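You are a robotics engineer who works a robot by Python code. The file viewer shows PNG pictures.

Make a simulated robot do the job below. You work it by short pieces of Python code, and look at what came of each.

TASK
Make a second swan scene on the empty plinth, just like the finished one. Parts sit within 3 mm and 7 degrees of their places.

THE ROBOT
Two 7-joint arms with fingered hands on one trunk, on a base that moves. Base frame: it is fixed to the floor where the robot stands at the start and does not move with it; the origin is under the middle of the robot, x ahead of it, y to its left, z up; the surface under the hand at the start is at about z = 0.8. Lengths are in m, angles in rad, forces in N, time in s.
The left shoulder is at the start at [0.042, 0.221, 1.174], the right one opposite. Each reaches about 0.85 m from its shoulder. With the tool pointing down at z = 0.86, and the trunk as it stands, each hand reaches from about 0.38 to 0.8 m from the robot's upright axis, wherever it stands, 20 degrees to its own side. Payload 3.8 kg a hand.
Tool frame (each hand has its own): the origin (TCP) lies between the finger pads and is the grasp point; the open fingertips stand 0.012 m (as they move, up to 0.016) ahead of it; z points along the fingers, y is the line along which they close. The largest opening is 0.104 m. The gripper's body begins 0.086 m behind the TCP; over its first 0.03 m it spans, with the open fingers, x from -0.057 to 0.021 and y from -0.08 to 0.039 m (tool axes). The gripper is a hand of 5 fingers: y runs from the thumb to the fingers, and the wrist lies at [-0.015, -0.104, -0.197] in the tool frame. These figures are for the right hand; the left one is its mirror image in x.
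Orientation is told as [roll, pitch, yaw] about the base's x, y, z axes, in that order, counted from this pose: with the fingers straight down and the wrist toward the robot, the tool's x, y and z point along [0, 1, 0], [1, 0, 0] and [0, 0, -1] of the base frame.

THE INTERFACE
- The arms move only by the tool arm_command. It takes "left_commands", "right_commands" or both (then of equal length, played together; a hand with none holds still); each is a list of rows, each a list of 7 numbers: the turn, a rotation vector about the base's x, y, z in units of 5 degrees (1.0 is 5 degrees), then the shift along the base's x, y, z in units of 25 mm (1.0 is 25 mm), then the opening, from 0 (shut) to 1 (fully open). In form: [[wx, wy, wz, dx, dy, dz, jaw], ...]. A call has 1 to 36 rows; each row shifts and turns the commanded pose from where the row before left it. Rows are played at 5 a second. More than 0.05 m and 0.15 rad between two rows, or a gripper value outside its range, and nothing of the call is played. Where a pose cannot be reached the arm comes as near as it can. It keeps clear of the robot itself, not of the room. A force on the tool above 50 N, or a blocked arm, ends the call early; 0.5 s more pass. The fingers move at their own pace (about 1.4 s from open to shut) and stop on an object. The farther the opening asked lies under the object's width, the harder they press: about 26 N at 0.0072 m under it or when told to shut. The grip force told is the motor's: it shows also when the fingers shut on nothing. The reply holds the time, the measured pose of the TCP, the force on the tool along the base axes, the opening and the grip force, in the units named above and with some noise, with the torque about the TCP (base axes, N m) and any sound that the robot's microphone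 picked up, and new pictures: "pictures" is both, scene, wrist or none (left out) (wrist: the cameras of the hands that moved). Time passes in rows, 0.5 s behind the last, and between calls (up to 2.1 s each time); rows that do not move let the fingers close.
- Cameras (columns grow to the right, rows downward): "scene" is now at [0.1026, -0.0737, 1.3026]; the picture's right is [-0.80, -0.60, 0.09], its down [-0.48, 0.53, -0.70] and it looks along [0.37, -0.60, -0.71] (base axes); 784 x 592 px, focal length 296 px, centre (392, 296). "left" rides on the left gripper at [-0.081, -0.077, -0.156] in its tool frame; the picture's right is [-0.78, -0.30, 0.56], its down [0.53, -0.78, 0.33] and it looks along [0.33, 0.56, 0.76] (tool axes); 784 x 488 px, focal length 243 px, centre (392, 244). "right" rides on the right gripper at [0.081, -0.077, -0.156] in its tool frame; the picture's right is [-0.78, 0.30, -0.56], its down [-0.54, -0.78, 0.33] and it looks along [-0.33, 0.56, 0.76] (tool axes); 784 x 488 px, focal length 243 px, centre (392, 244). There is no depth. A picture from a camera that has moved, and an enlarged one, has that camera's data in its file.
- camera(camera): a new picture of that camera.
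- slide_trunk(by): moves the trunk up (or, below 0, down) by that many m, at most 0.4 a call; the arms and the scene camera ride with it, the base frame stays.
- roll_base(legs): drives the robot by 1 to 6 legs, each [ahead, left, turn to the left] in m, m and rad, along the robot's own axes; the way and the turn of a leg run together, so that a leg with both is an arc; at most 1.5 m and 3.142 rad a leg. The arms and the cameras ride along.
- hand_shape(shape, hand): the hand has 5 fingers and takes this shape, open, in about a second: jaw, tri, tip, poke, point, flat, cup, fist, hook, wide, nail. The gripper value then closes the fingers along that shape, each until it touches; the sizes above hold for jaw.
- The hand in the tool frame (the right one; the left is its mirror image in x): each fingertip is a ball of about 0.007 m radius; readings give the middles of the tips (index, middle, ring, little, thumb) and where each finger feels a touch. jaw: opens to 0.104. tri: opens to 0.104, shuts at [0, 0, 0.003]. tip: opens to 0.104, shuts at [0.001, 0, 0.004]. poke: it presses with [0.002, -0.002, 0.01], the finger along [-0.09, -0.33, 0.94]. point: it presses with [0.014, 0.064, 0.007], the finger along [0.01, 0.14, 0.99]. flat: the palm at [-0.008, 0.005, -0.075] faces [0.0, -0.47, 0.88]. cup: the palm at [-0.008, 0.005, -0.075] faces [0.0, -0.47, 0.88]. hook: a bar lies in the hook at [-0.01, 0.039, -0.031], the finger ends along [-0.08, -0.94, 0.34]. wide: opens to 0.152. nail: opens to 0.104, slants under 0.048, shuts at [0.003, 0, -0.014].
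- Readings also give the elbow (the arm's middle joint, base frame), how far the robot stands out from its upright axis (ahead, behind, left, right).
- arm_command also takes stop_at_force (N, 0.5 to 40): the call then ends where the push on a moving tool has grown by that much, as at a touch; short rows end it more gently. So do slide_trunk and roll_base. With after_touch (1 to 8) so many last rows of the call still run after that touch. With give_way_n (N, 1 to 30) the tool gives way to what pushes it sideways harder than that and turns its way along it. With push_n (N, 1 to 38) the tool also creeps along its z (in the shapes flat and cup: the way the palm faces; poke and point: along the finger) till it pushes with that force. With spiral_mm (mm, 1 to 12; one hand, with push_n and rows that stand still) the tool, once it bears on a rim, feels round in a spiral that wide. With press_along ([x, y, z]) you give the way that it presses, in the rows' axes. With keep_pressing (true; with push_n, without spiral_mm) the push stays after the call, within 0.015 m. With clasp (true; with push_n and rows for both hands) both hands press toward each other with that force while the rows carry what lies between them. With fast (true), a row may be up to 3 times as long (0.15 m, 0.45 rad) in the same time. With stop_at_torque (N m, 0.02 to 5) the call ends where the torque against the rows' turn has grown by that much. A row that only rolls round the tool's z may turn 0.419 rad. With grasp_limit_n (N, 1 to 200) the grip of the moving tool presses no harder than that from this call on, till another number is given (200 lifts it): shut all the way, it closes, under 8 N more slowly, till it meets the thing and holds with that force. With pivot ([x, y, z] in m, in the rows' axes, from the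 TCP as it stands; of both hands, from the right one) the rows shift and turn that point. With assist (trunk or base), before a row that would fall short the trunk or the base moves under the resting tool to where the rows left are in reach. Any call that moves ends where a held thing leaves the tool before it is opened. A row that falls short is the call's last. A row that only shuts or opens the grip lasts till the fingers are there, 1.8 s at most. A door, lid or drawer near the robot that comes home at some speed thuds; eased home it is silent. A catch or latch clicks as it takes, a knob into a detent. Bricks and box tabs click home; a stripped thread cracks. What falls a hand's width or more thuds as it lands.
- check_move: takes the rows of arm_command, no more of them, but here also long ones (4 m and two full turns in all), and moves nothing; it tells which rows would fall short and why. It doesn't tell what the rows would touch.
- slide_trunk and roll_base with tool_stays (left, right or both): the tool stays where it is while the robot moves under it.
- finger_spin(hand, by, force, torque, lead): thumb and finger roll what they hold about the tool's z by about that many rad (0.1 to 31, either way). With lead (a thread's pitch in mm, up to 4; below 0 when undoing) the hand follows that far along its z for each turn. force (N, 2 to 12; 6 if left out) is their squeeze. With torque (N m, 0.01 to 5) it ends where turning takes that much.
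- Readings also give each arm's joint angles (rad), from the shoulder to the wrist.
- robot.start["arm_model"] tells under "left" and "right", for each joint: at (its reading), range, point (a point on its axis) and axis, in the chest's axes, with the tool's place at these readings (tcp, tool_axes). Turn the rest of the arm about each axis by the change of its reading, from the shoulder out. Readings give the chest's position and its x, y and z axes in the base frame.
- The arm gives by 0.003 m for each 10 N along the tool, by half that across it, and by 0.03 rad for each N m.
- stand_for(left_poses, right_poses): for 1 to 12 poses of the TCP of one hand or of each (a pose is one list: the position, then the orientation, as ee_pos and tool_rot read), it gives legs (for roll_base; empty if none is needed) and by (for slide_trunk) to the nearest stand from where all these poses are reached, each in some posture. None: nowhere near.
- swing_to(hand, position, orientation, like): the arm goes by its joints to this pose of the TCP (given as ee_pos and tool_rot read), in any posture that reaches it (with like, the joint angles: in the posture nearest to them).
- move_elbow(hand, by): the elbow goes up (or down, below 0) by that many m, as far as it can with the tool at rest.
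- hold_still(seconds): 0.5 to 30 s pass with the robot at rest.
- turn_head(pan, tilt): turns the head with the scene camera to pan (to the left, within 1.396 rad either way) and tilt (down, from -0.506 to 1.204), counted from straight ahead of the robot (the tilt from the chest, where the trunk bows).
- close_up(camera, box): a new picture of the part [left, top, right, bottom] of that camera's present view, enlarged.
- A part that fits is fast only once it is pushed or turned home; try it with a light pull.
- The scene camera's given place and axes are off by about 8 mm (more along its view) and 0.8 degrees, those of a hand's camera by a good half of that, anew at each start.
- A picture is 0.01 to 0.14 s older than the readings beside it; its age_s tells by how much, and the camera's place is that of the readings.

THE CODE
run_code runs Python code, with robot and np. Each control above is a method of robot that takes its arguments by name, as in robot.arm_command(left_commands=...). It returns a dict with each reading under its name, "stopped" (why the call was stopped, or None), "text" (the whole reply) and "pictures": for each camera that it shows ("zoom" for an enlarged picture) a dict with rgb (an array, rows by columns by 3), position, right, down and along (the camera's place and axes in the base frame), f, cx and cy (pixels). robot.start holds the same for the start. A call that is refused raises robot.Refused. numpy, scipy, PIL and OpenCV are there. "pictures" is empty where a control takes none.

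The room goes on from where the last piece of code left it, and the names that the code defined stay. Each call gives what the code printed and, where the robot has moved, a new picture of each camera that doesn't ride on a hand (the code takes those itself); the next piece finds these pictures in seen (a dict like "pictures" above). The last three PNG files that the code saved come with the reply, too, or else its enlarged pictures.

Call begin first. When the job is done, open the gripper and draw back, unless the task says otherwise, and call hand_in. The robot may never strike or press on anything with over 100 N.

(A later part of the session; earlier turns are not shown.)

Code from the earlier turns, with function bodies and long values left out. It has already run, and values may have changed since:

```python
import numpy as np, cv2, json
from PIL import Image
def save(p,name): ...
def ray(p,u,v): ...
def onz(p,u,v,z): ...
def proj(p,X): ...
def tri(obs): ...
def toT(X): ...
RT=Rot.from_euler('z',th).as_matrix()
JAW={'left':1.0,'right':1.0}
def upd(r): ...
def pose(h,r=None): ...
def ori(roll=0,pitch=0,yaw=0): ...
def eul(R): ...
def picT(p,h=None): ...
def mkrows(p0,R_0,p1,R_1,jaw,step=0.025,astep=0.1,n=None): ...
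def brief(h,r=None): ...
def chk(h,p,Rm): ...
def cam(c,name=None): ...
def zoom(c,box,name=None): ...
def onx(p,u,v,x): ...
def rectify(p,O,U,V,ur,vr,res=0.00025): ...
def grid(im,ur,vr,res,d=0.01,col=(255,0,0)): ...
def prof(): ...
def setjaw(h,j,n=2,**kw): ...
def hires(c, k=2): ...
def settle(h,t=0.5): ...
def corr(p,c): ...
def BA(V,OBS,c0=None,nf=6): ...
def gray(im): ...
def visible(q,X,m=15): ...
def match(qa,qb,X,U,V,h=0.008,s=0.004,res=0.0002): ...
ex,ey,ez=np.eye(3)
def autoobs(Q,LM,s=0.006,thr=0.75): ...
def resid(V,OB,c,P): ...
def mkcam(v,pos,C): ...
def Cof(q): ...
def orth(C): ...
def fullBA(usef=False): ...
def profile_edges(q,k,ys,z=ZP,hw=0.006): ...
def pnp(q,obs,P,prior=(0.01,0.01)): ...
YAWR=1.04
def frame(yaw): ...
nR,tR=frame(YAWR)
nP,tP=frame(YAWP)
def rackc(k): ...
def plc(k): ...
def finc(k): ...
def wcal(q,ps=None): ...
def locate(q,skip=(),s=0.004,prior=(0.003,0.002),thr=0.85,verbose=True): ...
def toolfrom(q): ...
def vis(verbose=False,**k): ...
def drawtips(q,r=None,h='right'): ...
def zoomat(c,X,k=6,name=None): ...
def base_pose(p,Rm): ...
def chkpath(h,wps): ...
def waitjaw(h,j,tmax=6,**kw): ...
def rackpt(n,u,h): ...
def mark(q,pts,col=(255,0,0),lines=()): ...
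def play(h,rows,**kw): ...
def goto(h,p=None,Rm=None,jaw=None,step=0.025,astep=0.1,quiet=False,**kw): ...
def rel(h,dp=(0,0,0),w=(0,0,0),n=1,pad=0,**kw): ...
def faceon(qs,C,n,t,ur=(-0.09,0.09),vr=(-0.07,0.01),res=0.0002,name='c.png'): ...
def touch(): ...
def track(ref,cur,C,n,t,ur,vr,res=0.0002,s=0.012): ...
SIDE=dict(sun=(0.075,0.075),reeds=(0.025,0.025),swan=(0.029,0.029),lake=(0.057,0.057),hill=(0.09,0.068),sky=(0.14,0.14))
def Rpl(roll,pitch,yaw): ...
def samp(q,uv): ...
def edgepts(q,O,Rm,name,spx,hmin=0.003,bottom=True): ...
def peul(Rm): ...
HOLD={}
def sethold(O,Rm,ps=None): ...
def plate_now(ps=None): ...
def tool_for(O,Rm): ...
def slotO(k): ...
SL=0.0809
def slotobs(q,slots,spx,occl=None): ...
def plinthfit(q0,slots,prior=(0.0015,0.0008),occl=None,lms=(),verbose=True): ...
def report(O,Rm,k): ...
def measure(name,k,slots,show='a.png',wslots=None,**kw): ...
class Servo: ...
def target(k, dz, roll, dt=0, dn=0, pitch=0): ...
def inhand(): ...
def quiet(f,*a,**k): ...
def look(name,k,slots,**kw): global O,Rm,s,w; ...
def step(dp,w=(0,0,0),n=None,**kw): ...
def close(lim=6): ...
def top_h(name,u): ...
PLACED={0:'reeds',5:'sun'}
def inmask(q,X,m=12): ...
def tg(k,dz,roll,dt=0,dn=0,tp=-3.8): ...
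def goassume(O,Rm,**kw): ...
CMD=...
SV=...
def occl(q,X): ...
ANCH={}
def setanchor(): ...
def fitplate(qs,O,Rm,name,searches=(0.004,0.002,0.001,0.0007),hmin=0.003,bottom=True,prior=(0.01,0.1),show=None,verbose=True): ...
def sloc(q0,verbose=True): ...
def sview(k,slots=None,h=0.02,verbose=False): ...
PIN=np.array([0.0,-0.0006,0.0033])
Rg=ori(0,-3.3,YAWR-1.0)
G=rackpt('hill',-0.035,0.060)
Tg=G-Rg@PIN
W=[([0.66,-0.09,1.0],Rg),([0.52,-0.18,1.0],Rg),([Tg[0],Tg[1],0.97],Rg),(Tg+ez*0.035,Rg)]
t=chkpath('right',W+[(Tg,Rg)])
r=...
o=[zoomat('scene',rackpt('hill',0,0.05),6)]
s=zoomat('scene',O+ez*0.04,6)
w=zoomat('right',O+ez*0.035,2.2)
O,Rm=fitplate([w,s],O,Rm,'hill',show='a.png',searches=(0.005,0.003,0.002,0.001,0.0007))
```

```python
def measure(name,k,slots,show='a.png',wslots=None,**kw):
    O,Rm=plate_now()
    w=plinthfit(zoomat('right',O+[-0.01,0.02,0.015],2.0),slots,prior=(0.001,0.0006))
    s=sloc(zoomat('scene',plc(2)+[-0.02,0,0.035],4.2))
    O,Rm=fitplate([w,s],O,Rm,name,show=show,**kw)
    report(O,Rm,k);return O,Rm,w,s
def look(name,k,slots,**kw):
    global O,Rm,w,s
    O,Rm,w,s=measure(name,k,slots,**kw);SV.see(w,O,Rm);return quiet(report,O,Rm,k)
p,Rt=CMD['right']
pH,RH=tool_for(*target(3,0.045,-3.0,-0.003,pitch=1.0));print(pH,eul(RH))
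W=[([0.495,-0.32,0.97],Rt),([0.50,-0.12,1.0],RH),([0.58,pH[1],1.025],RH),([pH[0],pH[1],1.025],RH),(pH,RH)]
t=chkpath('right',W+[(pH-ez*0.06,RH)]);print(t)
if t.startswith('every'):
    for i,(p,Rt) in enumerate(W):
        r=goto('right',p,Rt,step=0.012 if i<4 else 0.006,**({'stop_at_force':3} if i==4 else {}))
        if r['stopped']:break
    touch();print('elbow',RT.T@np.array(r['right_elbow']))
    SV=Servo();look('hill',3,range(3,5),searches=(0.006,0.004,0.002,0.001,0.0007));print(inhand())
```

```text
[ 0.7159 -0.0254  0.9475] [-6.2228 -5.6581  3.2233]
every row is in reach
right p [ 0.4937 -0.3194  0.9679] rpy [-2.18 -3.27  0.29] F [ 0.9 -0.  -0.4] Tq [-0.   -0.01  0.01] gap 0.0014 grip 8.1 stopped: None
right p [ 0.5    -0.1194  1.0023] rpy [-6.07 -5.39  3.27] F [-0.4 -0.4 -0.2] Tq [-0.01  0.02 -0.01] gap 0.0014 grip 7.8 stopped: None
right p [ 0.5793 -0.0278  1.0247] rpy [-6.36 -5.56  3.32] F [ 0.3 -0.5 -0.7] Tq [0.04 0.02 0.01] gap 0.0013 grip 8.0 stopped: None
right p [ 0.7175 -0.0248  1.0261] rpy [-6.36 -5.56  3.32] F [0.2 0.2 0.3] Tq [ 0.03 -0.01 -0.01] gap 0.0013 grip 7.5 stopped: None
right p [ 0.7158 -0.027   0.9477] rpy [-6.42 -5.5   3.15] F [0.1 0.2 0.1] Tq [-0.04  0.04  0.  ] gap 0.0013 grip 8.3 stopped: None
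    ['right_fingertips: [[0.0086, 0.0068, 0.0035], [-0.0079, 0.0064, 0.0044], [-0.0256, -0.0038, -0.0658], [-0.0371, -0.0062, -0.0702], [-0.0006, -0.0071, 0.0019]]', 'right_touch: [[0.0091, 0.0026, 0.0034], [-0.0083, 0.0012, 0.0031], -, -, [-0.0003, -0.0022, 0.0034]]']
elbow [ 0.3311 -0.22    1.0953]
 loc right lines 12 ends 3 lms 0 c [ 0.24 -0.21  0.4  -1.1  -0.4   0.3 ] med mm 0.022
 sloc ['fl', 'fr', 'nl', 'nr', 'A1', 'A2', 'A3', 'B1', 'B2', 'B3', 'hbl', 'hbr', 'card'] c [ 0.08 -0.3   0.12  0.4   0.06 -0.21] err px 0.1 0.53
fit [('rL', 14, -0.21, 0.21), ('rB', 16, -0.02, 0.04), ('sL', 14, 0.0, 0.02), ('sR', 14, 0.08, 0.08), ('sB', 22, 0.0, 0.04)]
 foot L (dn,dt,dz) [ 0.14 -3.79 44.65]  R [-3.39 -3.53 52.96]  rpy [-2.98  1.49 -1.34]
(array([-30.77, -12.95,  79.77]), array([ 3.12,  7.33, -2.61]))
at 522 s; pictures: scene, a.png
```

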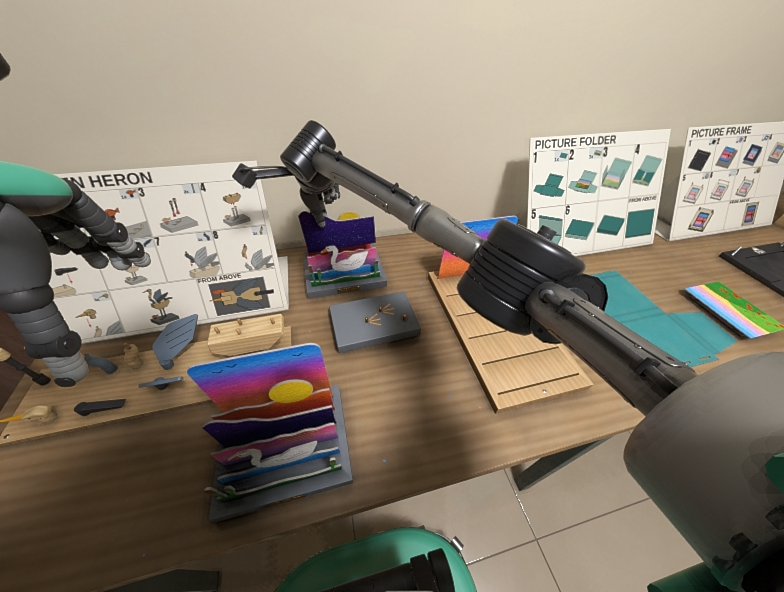

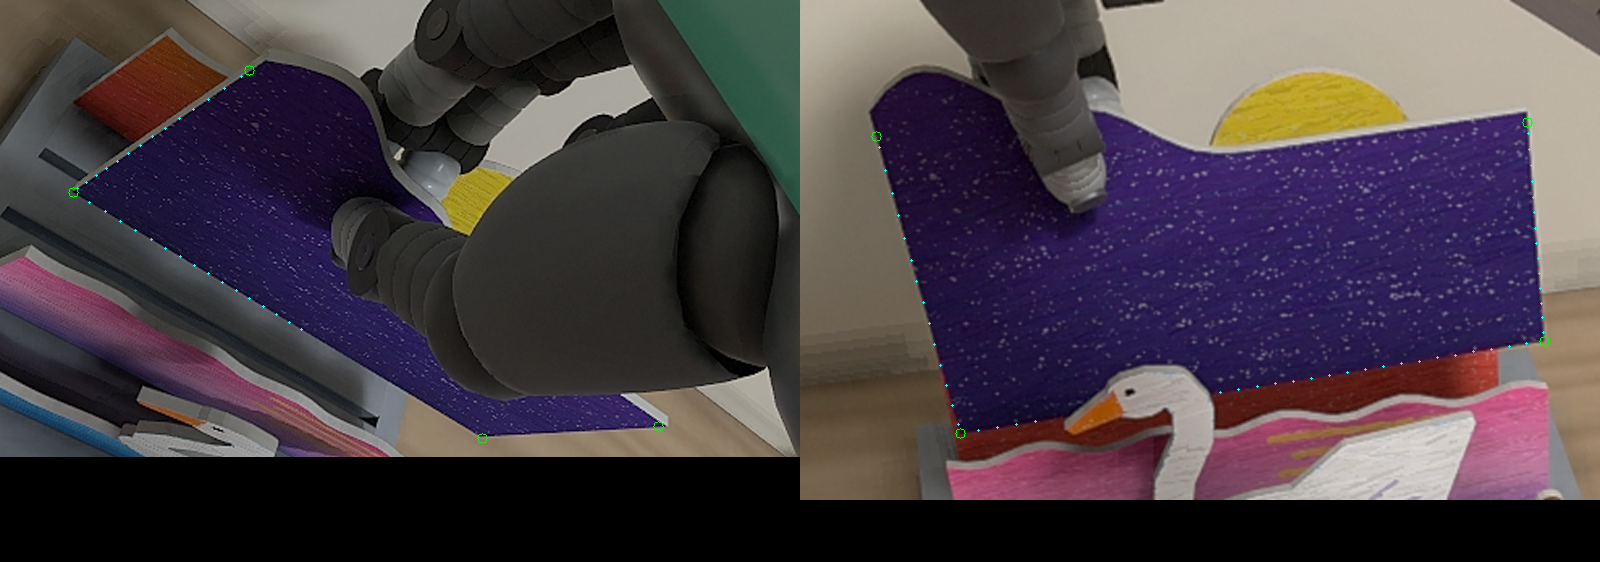

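```python
import inspect
print(HOLD, ANCH, PLACED, inhand())
```

```text
{'O': array([-0.0308, -0.0129,  0.0798]), 'R': array([[-0.0452,  0.9972, -0.0603],
       [ 0.9908,  0.0524,  0.1247],
       [ 0.1275, -0.0541, -0.9904]])} {} {0: 'reeds', 5: 'sun', 1: 'swan', 2: 'lake'} (array([-30.77, -12.95,  79.77]), array([ 3.12,  7.33, -2.61]))
at 522 s; pictures: none, as the robot has not moved
```

```python
setanchor()
o=look('hill',3,[3,4])
print(SV.p,SV.b)
```

```text
anchor [ 0.7197 35.4339 75.1711]
 loc right lines 12 ends 3 lms 0 c [ 0.25 -0.21  0.38 -1.1  -0.41  0.28] med mm 0.022
 sloc ['fl', 'fr', 'nl', 'nr', 'A1', 'A2', 'A3', 'B1', 'B2', 'B3', 'hbl', 'hbr', 'card'] c [ 0.   -0.39  0.12  0.45  0.01 -0.14] err px 0.1 0.53
fit [('rL', 14, -0.22, 0.22), ('rB', 16, -0.02, 0.03), ('sL', 14, 0.0, 0.02), ('sR', 14, 0.08, 0.08), ('sB', 22, 0.0, 0.04)]
 foot L (dn,dt,dz) [ 0.14 -3.78 44.65]  R [-3.38 -3.53 52.93]  rpy [-2.97  1.5  -1.34]
[0. 0. 0.] [array([ 0.716 , -0.0261,  0.9469]), array([ 0.716 , -0.0261,  0.9469])]
at 522 s; pictures: a.png
```

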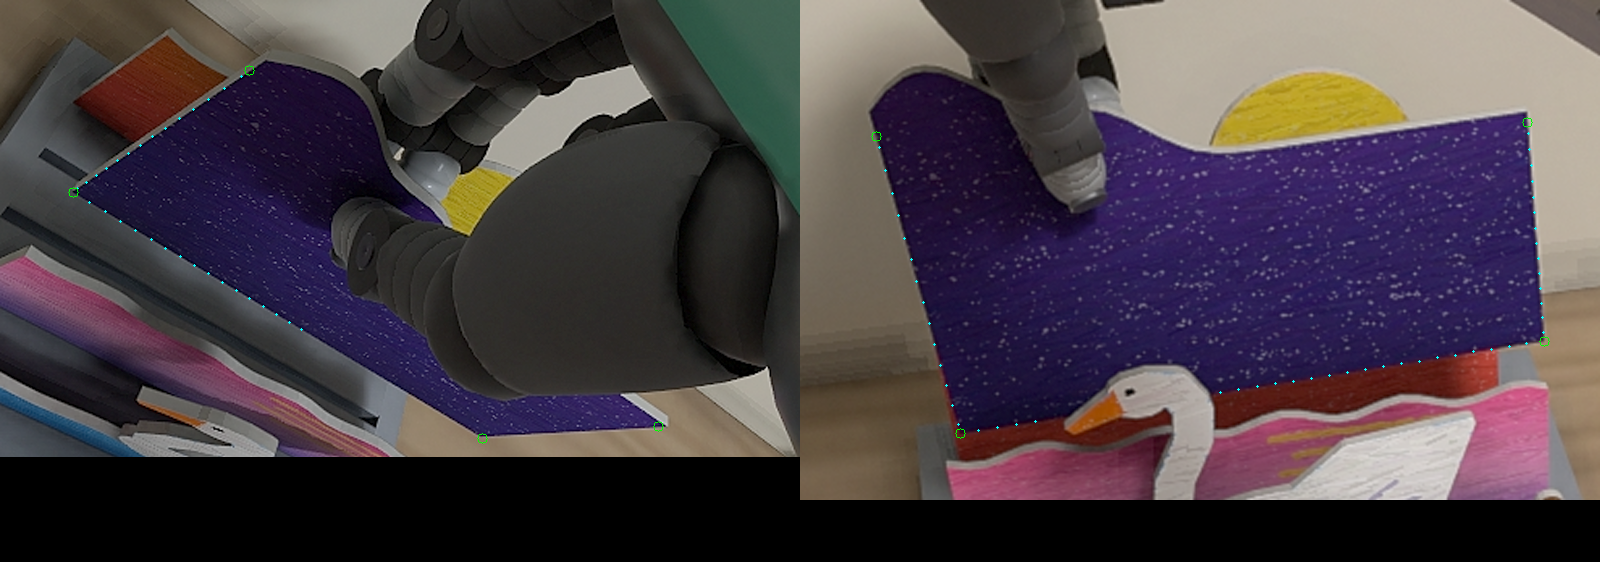

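```python
SV.go(*target(3,0.028,-3.2,-0.003,pitch=0.5),stop_at_force=4)
o=look('hill',3,[3,4]);print(eul(SV.Rt),inhand())
SV.go(*target(3,0.014,-3.2,-0.003,pitch=0.5),stop_at_force=4)
o=look('hill',3,[3,4]);print(eul(SV.Rt),inhand())
```

```text
cmd [ -0.68   1.01 -16.46] [-0.22 -1.    1.34] F [-0.1  -0.1  -0.06] stopped None
 loc right lines 4 ends 3 lms 0 c [ 0.16  0.23 -0.16  0.29 -0.33 -0.15] med mm 0.014
 sloc ['fl', 'fr', 'nl', 'nr', 'A1', 'A2', 'A3', 'B1', 'B2', 'B3', 'hbl', 'hbr', 'card'] c [ 0.15 -0.33  0.18  0.33  0.16 -0.06] err px 0.08 0.58
fit [('rL', 14, -0.08, 0.08), ('rB', 16, -0.01, 0.06), ('sL', 12, 0.02, 0.04), ('sR', 13, 0.04, 0.04)]
 foot L (dn,dt,dz) [ 1.27 -2.53 27.98]  R [ 0.16 -2.3  36.34]  rpy [-3.    0.34 -0.41]
[-6.6024 -6.4272  4.1914] (array([-30.54, -12.91,  80.15]), array([ 3.25,  7.12, -2.73]))
cmd [ -0.13  -0.12 -13.76] [-0.21  0.15  0.42] F [ 0.25  0.42 -0.17] stopped None
 loc right lines 2 ends 2 lms 0 c [ 0.17 -0.2   0.15 -0.6  -0.55 -0.25] med mm 0.071
 sloc ['fl', 'fr', 'nl', 'nr', 'A1', 'A2', 'A3', 'B1', 'B2', 'B3', 'hbl', 'hbr', 'card'] c [ 0.04 -0.07  0.17  0.19  0.02 -0.11] err px 0.08 1.34
fit [('rL', 14, -0.06, 0.06), ('rB', 16, -0.03, 0.12), ('sL', 10, 0.0, 0.03), ('sR', 11, 0.07, 0.07)]
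 foot L (dn,dt,dz) [ 0.24 -3.96 13.13]  R [ 0.65 -3.67 22.77]  rpy [-3.45  0.62  0.11]
[-7.0882 -6.1348  4.816 ] (array([-30.52, -12.9 ,  80.09]), array([ 3.29,  7.14, -2.77]))
at 526 s; pictures: scene, a.png
```

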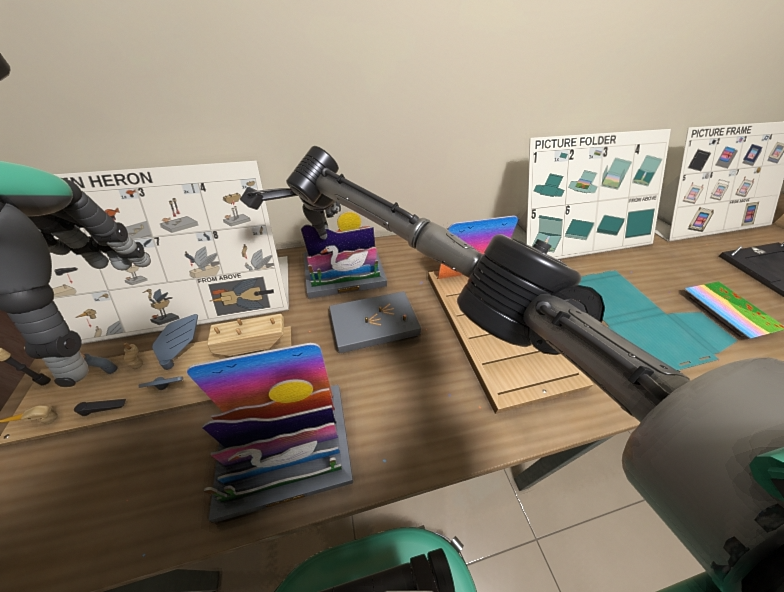

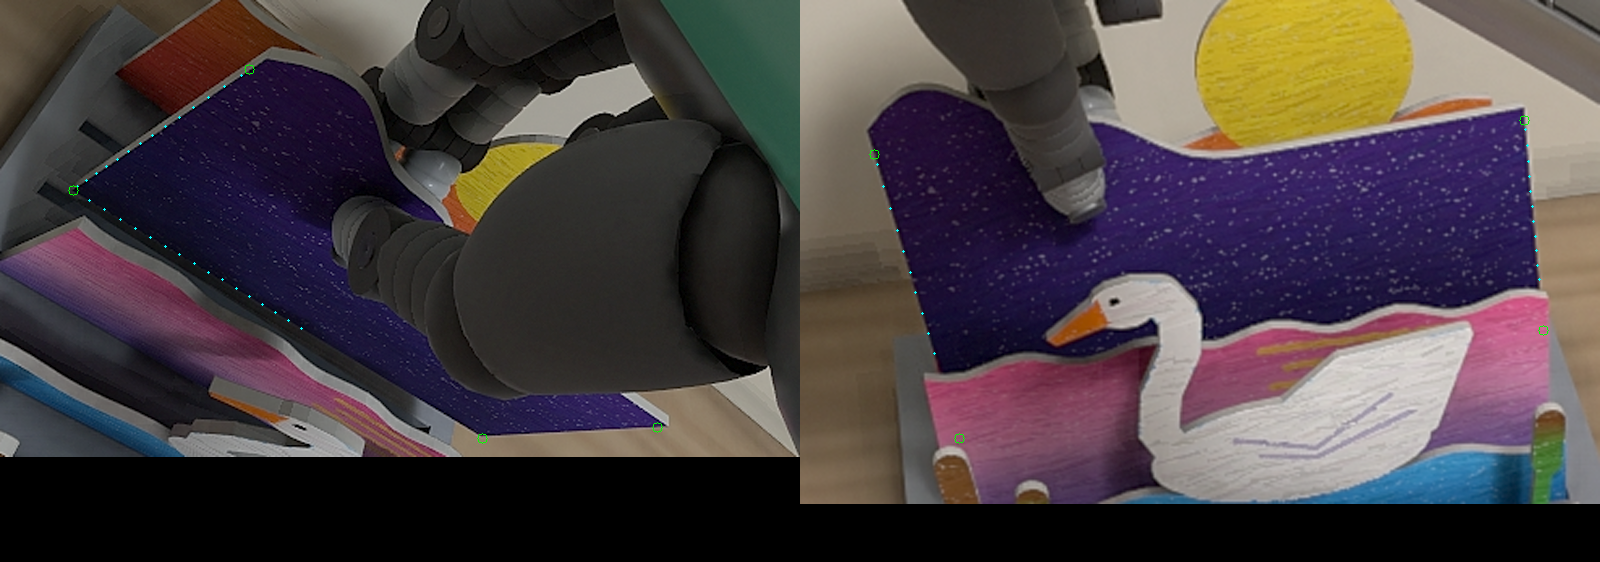

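```python
SV.go(*target(3,0.006,-3.2,-0.003,pitch=0.5),stop_at_force=3)
o=look('hill',3,[3,4]);print(eul(SV.Rt),inhand())
SV.go(*target(3,0.003,-3.2,-0.003,pitch=0.5),stop_at_force=3)
o=look('hill',3,[3,4]);print(eul(SV.Rt),inhand())
z=zoomat('right',plc(3)+tP*0.07,5,'b.png')
```

```text
cmd [-0.17  0.14 -7.89] [ 0.26 -0.11 -0.11] F [ 0.17 -0.02  0.07] stopped None
 loc right lines 1 ends 2 lms 0 c [ 0.05 -0.17  0.08 -0.36 -0.12 -0.08] med mm 0.014
 sloc ['fl', 'fr', 'nl', 'nr', 'A1', 'A2', 'A3', 'B1', 'B2', 'B3', 'hbl', 'hbr', 'card'] c [ 0.1   0.    0.18  0.02  0.09 -0.04] err px 0.07 0.44
fit [('rL', 14, -0.01, 0.02), ('rB', 14, -0.43, 0.43), ('sL', 9, 0.01, 0.03), ('sR', 9, 0.02, 0.02)]
 foot L (dn,dt,dz) [ 0.98 -0.95  6.77]  R [ 0.96 -0.74 14.95]  rpy [-2.93  0.47 -0.03]
[-6.6929 -6.3579  4.8714] (array([-30.52, -12.96,  80.  ]), array([ 3.38,  7.21, -3.01]))
cmd [-0.32 -0.24 -3.25] [-0.27  0.03  0.03] F [-0.19  0.02 -0.24] stopped None
 loc right lines 2 ends 2 lms 0 c [ 0.16 -0.2   0.11 -0.74 -0.37 -0.16] med mm 0.029
 sloc ['fl', 'fr', 'nl', 'nr', 'A1', 'A2', 'A3', 'B1', 'B2', 'B3', 'hbl', 'hbr', 'card'] c [ 0.02 -0.07  0.24  0.16  0.03 -0.07] err px 0.08 0.65
fit [('rL', 14, -0.01, 0.04), ('rB', 1, -0.12, 0.12), ('sL', 8, 0.04, 0.11), ('sR', 8, -0.01, 0.03)]
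 foot L (dn,dt,dz) [-1.51 -2.6   2.64]  R [-1.84 -2.36 11.36]  rpy [-3.12  0.97 -0.17]
[-7.0329 -6.248   4.8745] (array([-30.07, -13.99,  80.  ]), array([ 3.52,  7.63, -3.06]))
at 529 s; pictures: scene, a.png, b.png
```

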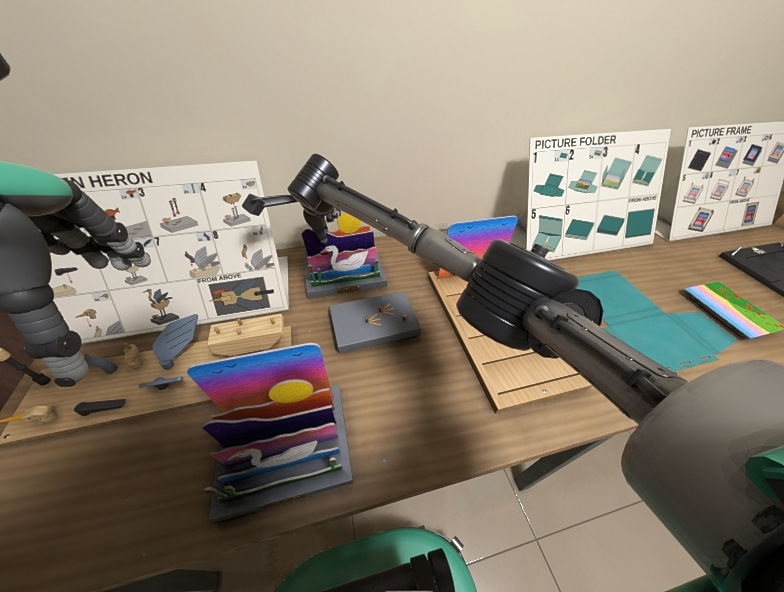

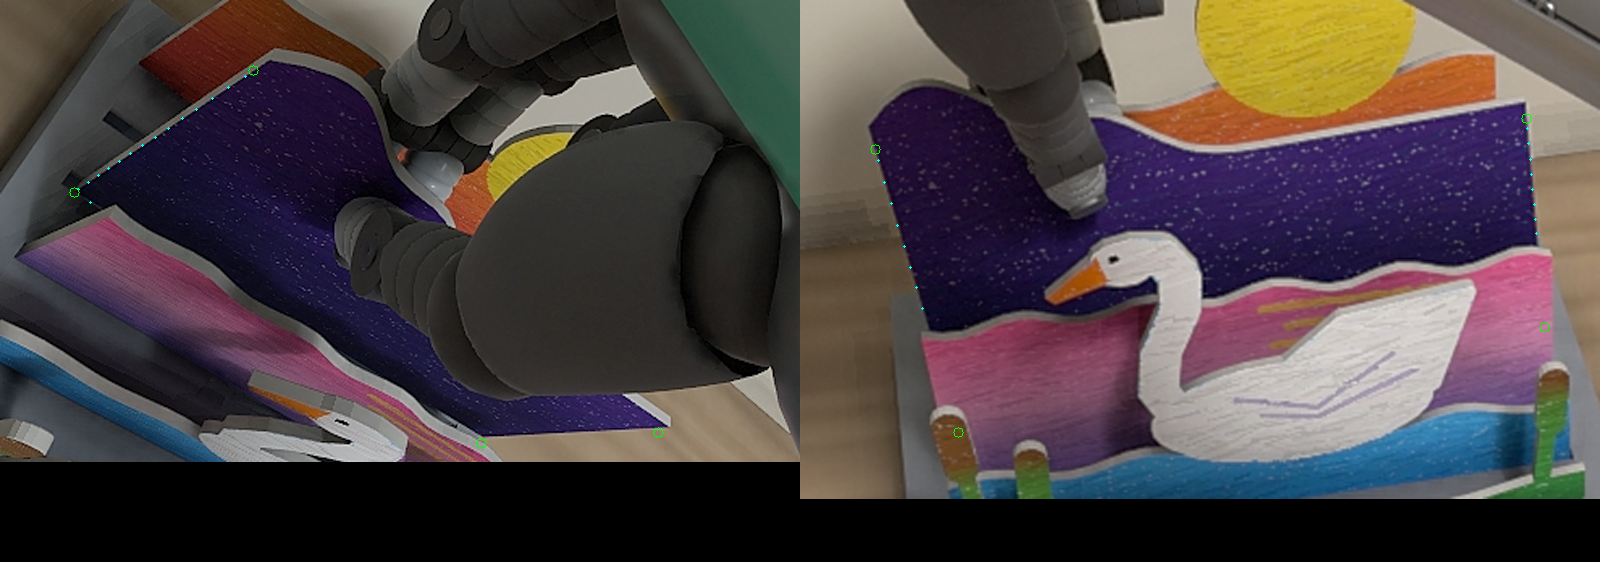

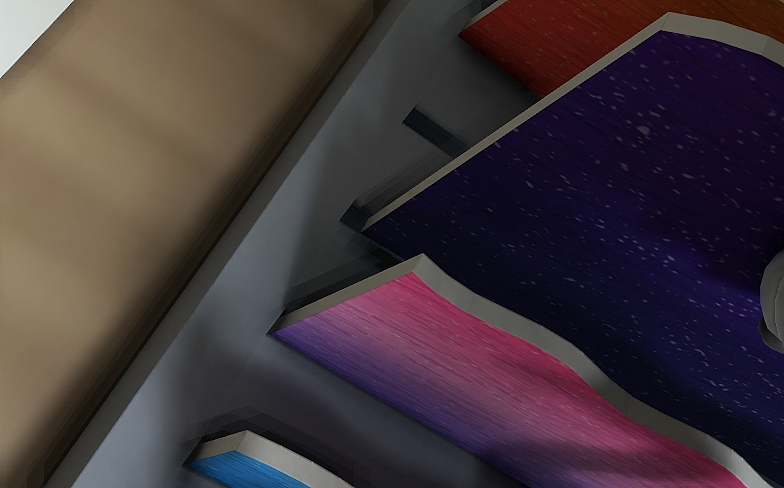

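```python
def corner_view(k,name='b.png',half=0.016,gam=0.55,dzs=(0,),mk=True):
    z=zoomat('right',plc(k)+tP*0.076,6)
    c=proj(z,plc(k)+tP*0.078);r=int(half*z['f']/((plc(k)+tP*0.078-z['position'])@z['along']))
    x0,y0=int(c[0]-r*1.5),int(c[1]-r);im=z['rgb'][max(0,y0):y0+2*r,max(0,x0):x0+3*r]
    kk=900/im.shape[1];im=cv2.resize(np.ascontiguousarray(im),None,fx=kk,fy=kk,interpolation=cv2.INTER_CUBIC).astype(float)
    im=np.clip(255*(im/np.percentile(im,97))**gam,0,255).astype(np.uint8)
    Image.fromarray(im).save(name);print('crop',x0,y0,kk);return z,(max(0,x0),max(0,y0),kk)
z,cr=corner_view(3)
print(SL)
for nm,X in dict(fl=plc(3)+tP*SL-nP*0.00185,bl=plc(3)+tP*SL+nP*0.00185,f10=plc(3)+tP*(SL-0.01)-nP*0.00185,up=plc(3)+tP*SL-nP*0.00185+ez*0.01).items():
    print(nm,np.round((proj(z,X)+0.5-cr[:2])*cr[2]-0.5,1))
```

```text
crop 216 125 2.7522935779816513
0.0809
fl [387.2 302. ]
bl [424.8 244. ]
f10 [545.8 404.2]
up [467. 258.]
at 529 s; pictures: b.png
```

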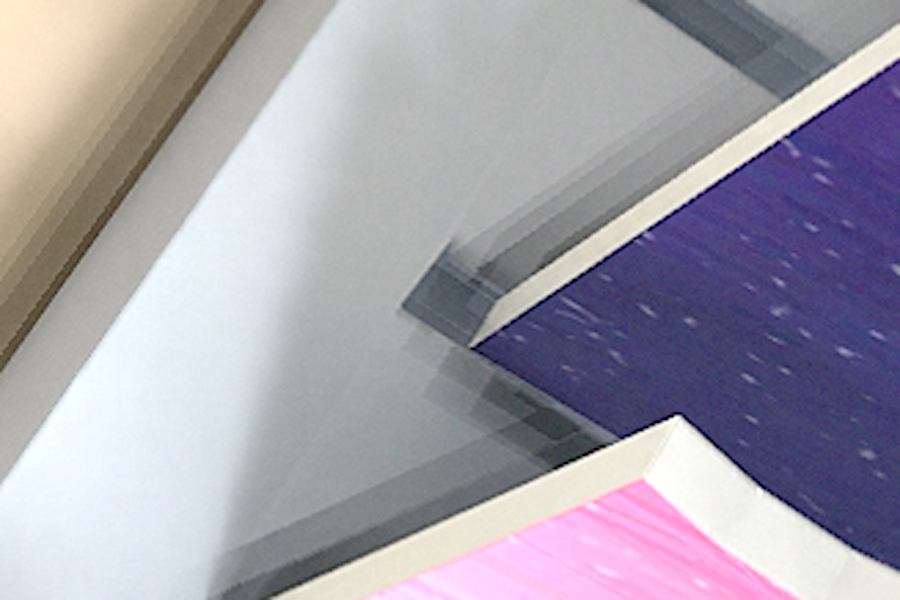

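```python
step((1.1,0,-0.5),stop_at_force=3)
z,cr=corner_view(3)
o=look('hill',3,[3,4],show=None)
```

```text
step [ 1.1  0.  -0.5] (0, 0, 0) F [0.16 0.13 0.02] stopped None
crop 216 126 2.7522935779816513
 loc right lines 2 ends 2 lms 0 c [ 0.18 -0.11  0.1  -1.8  -0.47 -0.05] med mm 0.017
 sloc ['fl', 'fr', 'nl', 'nr', 'A1', 'A2', 'A3', 'B1', 'B2', 'B3', 'hbl', 'hbr', 'card'] c [ 0.02 -0.11  0.24  0.2   0.02 -0.03] err px 0.08 0.81
fit [('rL', 14, -0.0, 0.03), ('rB', 1, -0.06, 0.06), ('sL', 8, 0.0, 0.06), ('sR', 8, 0.0, 0.02)]
 foot L (dn,dt,dz) [ 0.26 -1.64  1.22]  R [ 0.02 -1.39 10.23]  rpy [-3.23  0.67 -0.12]
at 530 s; pictures: scene, b.png
```

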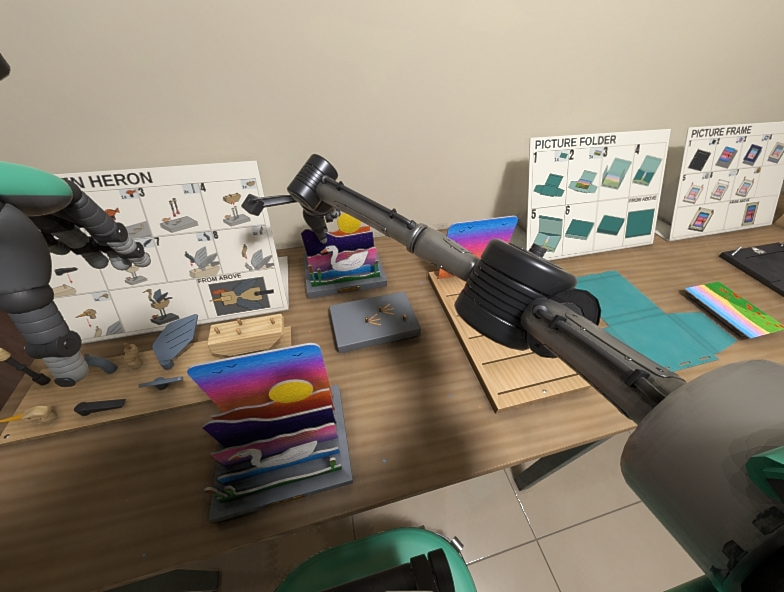

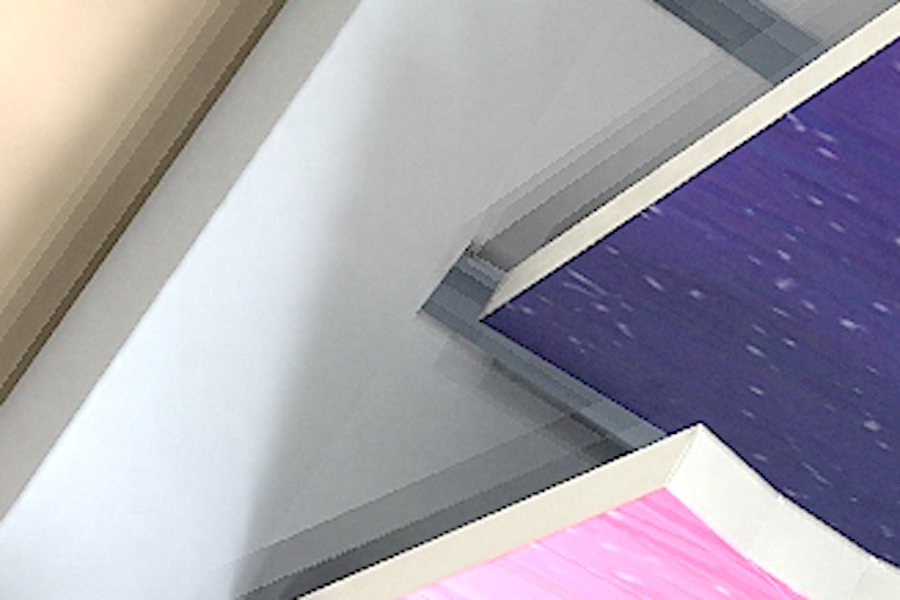

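```python
step((-0.3,-0.3,-3.5),stop_at_force=2)
z,cr=corner_view(3)
o=look('hill',3,[3,4],show=None);print(inhand())
```

```text
step [-0.3 -0.3 -3.5] (0, 0, 0) F [-0.22  0.24 -0.22] stopped None
crop 215 124 2.7027027027027026
 loc right lines 1 ends 2 lms 0 c [ 0.16 -0.16  0.11 -0.38 -0.58 -0.06] med mm 0.013
 sloc ['fl', 'fr', 'nl', 'nr', 'A1', 'A2', 'A3', 'B1', 'B2', 'B3', 'hbl', 'hbr', 'card'] c [ 0.01 -0.12  0.18  0.2   0.02 -0.08] err px 0.08 1.0
fit [('rL', 14, -0.01, 0.02), ('sL', 7, -0.02, 0.03), ('sR', 8, -0.0, 0.02)]
 foot L (dn,dt,dz) [ 1.28 -5.44 -3.42]  R [-0.7  -4.78 11.01]  rpy [-5.17  0.35 -0.74]
(array([-32.89, -13.7 ,  78.84]), array([ 1.4 ,  7.09, -3.7 ]))
at 531 s; pictures: scene, b.png
```

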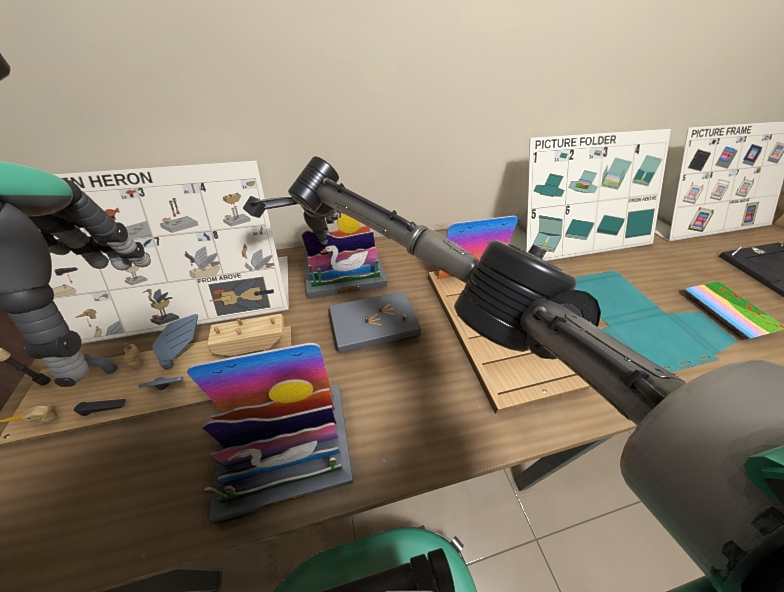

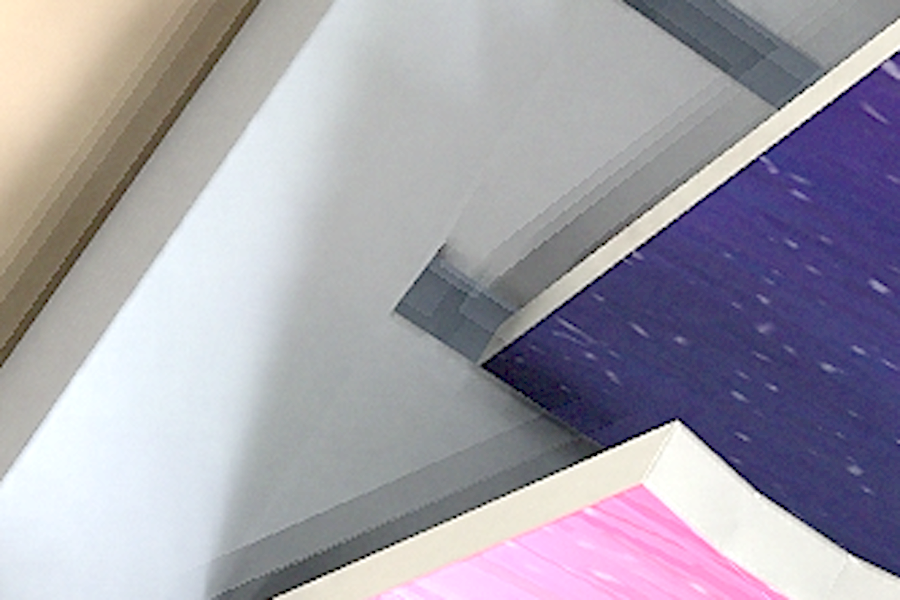

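```python
faceon([s],plc(3),nP,tP,vr=(-0.11,0.0),res=0.00016)
z,cr=corner_view(3,half=0.008,gam=0.5)
print(SIDE['hill']); brief('right'); touch()
```

```text
crop 299 180 5.454545454545454
(0.09, 0.068)
right p [ 0.7162 -0.0253  0.9004] rpy [-7.05 -6.25  4.87] F [-0.1 -0.3  0.1] Tq [0.03 0.04 0.03] gap 0.0017 grip 7.9 stopped: None
    ['right_mean force: [-0.09, 0.31, -0.22]', 'right_fingertips: [[0.0086, 0.0068, 0.0035], [-0.0096, 0.0059, 0.0027], [-0.0256, -0.0038, -0.0658], [-0.0371, -0.0062, -0.0702], [-0.0006, -0.0071, 0.0019]]', 'right_touch: [[0.0087, 0.0019, 0.0028], [-0.0094, 0.0011, 0.0035], -, -, [0.0002, -0.0013, 0.003]]']
at 531 s; pictures: c.png, b.png
```

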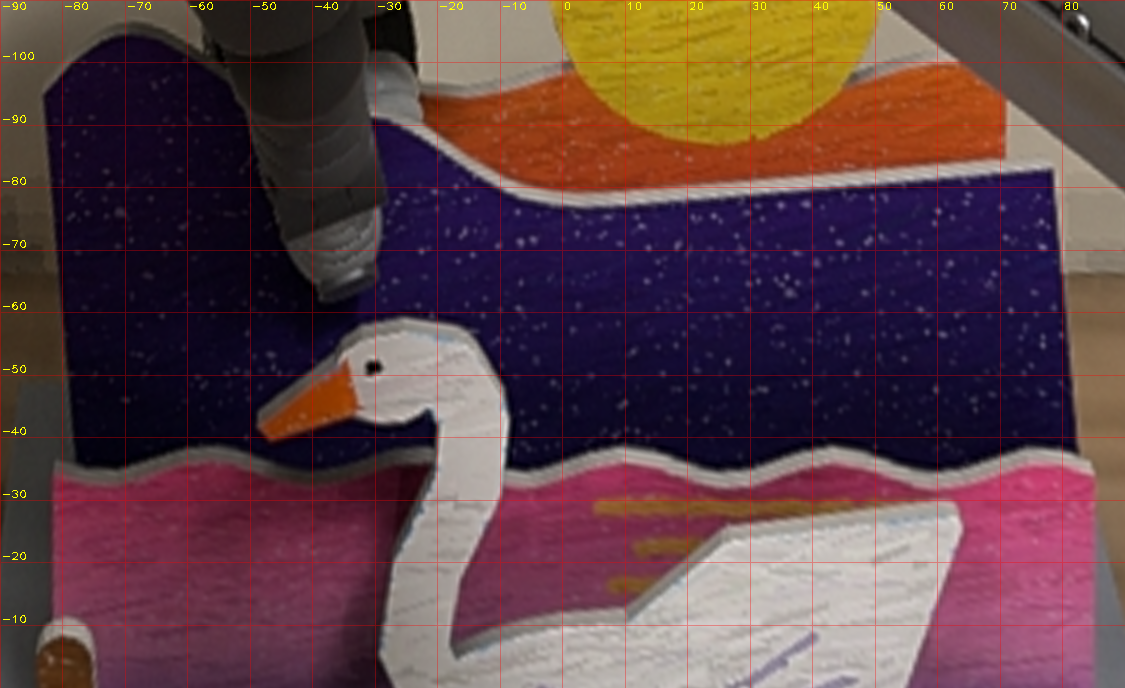

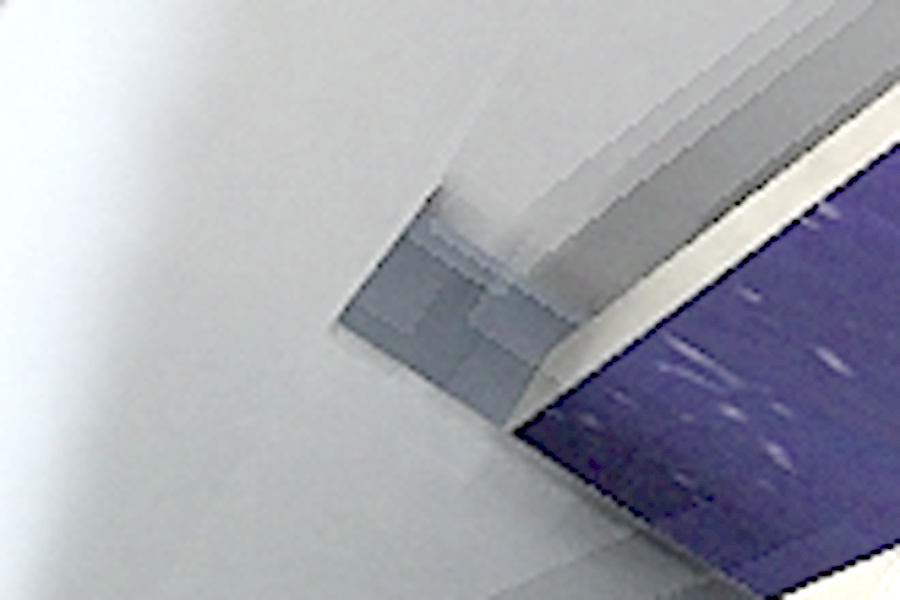

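```python
step((0.2,1.5,-3),(2,0,0.3),n=8,stop_at_force=2.5)
z,cr=corner_view(3)
o=look('hill',3,[3,4],show=None);print(inhand())
faceon([s],plc(3),nP,tP,vr=(-0.11,0.0),res=0.00016);
```

```text
step [ 0.2  1.5 -3. ] (2, 0, 0.3) F [-0.32 -0.25  0.07] stopped None
crop 215 127 2.7522935779816513
 loc right lines 1 ends 2 lms 0 c [-0.23 -0.17  0.03 -0.81  1.03 -0.13] med mm 0.061
 sloc ['fl', 'fr', 'nl', 'nr', 'A1', 'A2', 'A3', 'B1', 'B2', 'B3', 'hbl', 'hbr', 'card'] c [0.06 0.03 0.25 0.05 0.07 0.06] err px 0.08 0.8
fit [('rL', 14, 0.01, 0.02), ('rB', 1, 0.06, 0.06), ('sL', 7, -0.15, 0.2), ('sR', 7, -0.0, 0.05)]
 foot L (dn,dt,dz) [ 3.03 -0.21 -3.58]  R [4.31 0.02 5.06]  rpy [-3.1  -1.54  0.54]
(array([-32.95, -10.58,  79.13]), array([ 1.55,  5.53, -2.93]))
at 533 s; pictures: scene, b.png, c.png
```

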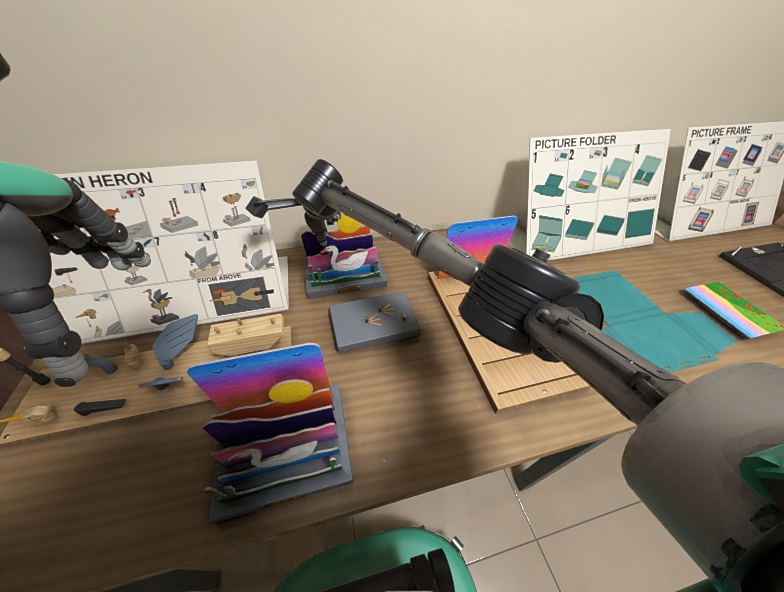

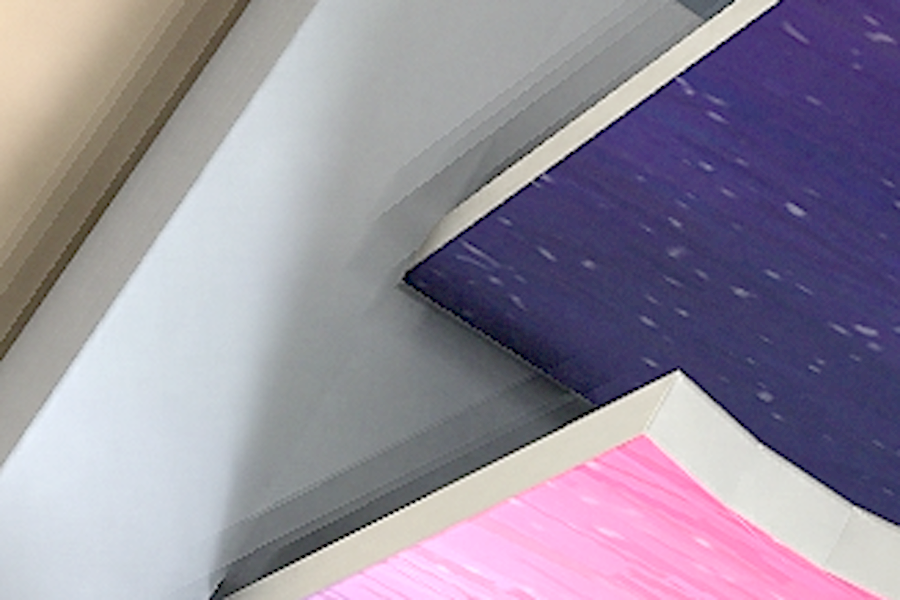

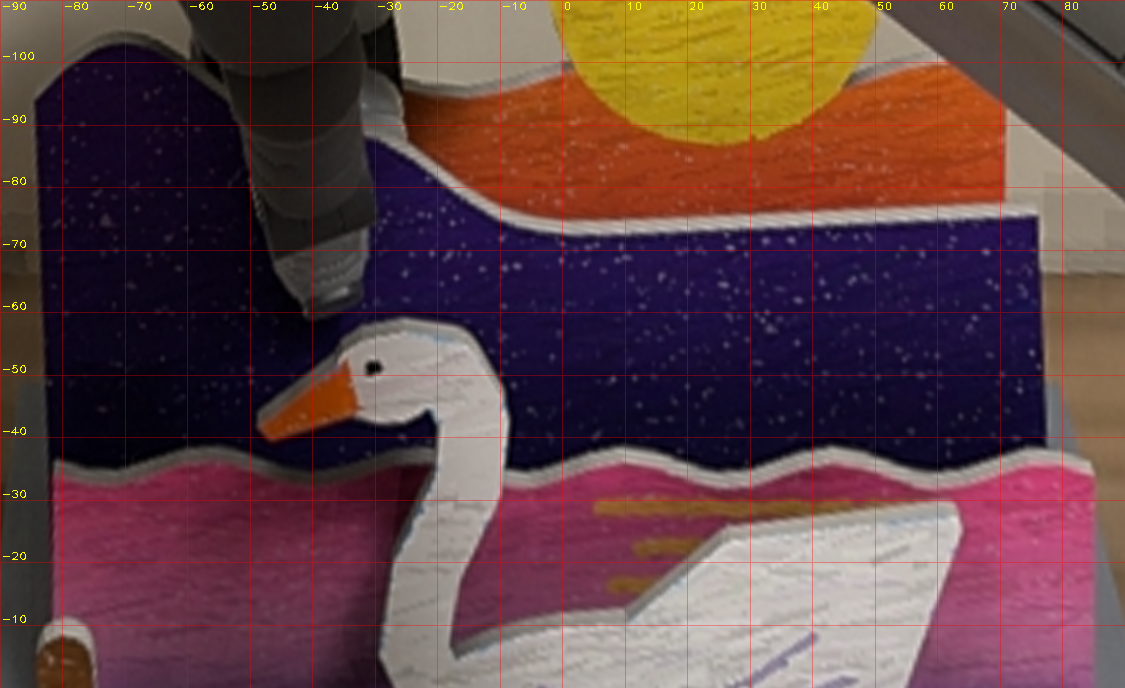

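```python
step((0,-4.1,-4.5),(3,0,0),n=10,stop_at_force=2.5)
z,cr=corner_view(3)
s=sview(3)
faceon([s],plc(3),nP,tP,vr=(-0.11,0.0),res=0.00016);brief('right')
```

```text
step [ 0.  -4.1 -4.5] (3, 0, 0) F [-0.57 -0.21 -0.41] stopped None
crop 213 125 2.7027027027027026
right p [ 0.7169 -0.0266  0.895 ] rpy [-2.06 -6.59  4.58] F [ 0.   0.2 -1.3] Tq [-0.03  0.01  0.01] gap 0.0015 grip 8.2 stopped: None
at 536 s; pictures: scene, b.png, c.png
```

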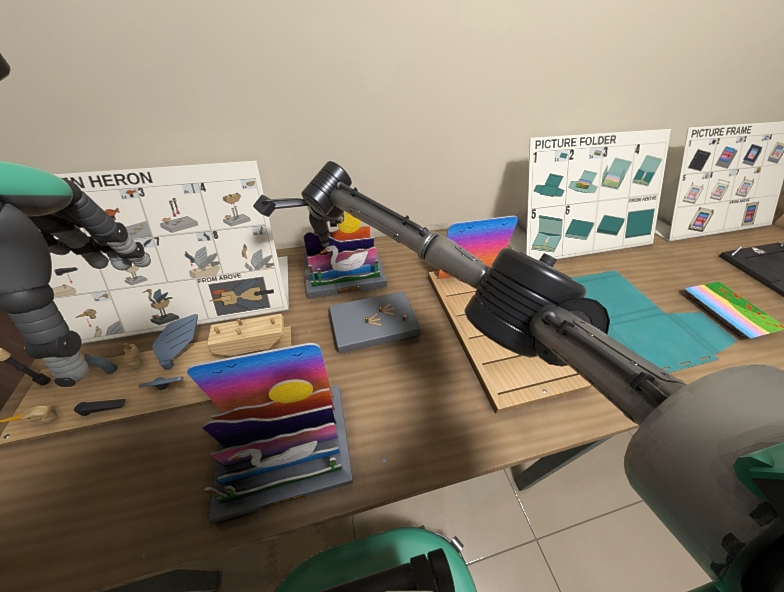

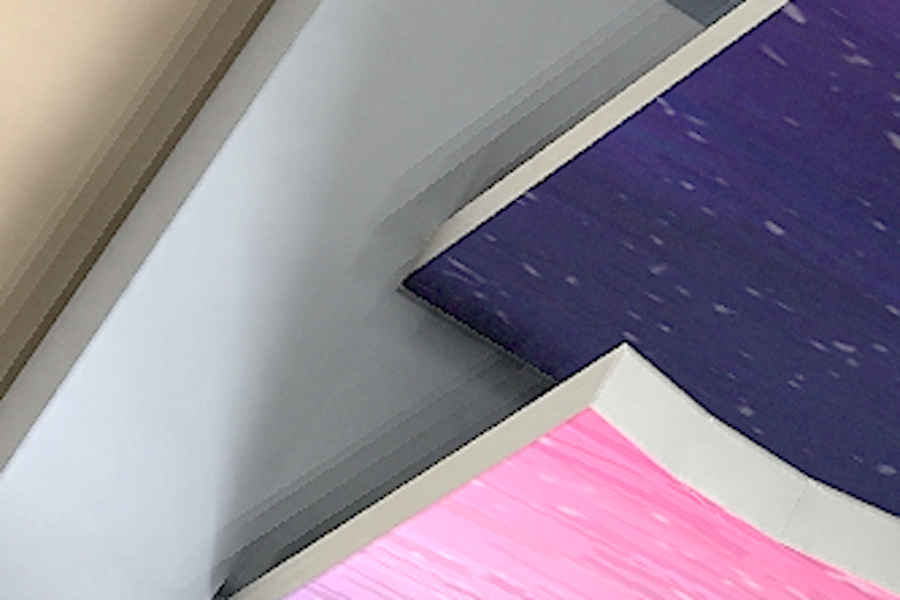

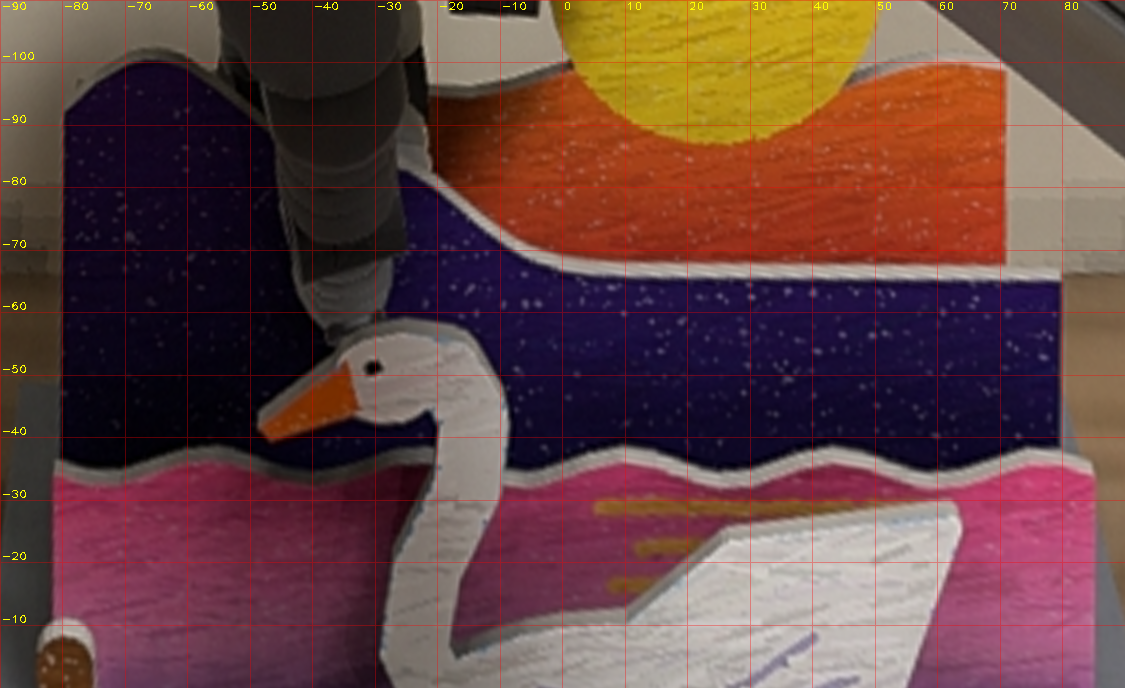

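```python
step((0,0,-6),n=10,stop_at_force=2.5)
s=sview(3)
faceon([s],plc(3),nP,tP,vr=(-0.11,0.0),res=0.00016);brief('right')
```

```text
step [ 0.  0. -6.] (0, 0, 0) F [-0.39  0.29  0.15] stopped None
right p [ 0.7161 -0.0281  0.8889] rpy [-2.23 -6.59  4.64] F [-0.7 -0.2  0.2] Tq [-0.02  0.   -0.01] gap 0.0015 grip 8.1 stopped: None
at 538 s; pictures: scene, c.png
```

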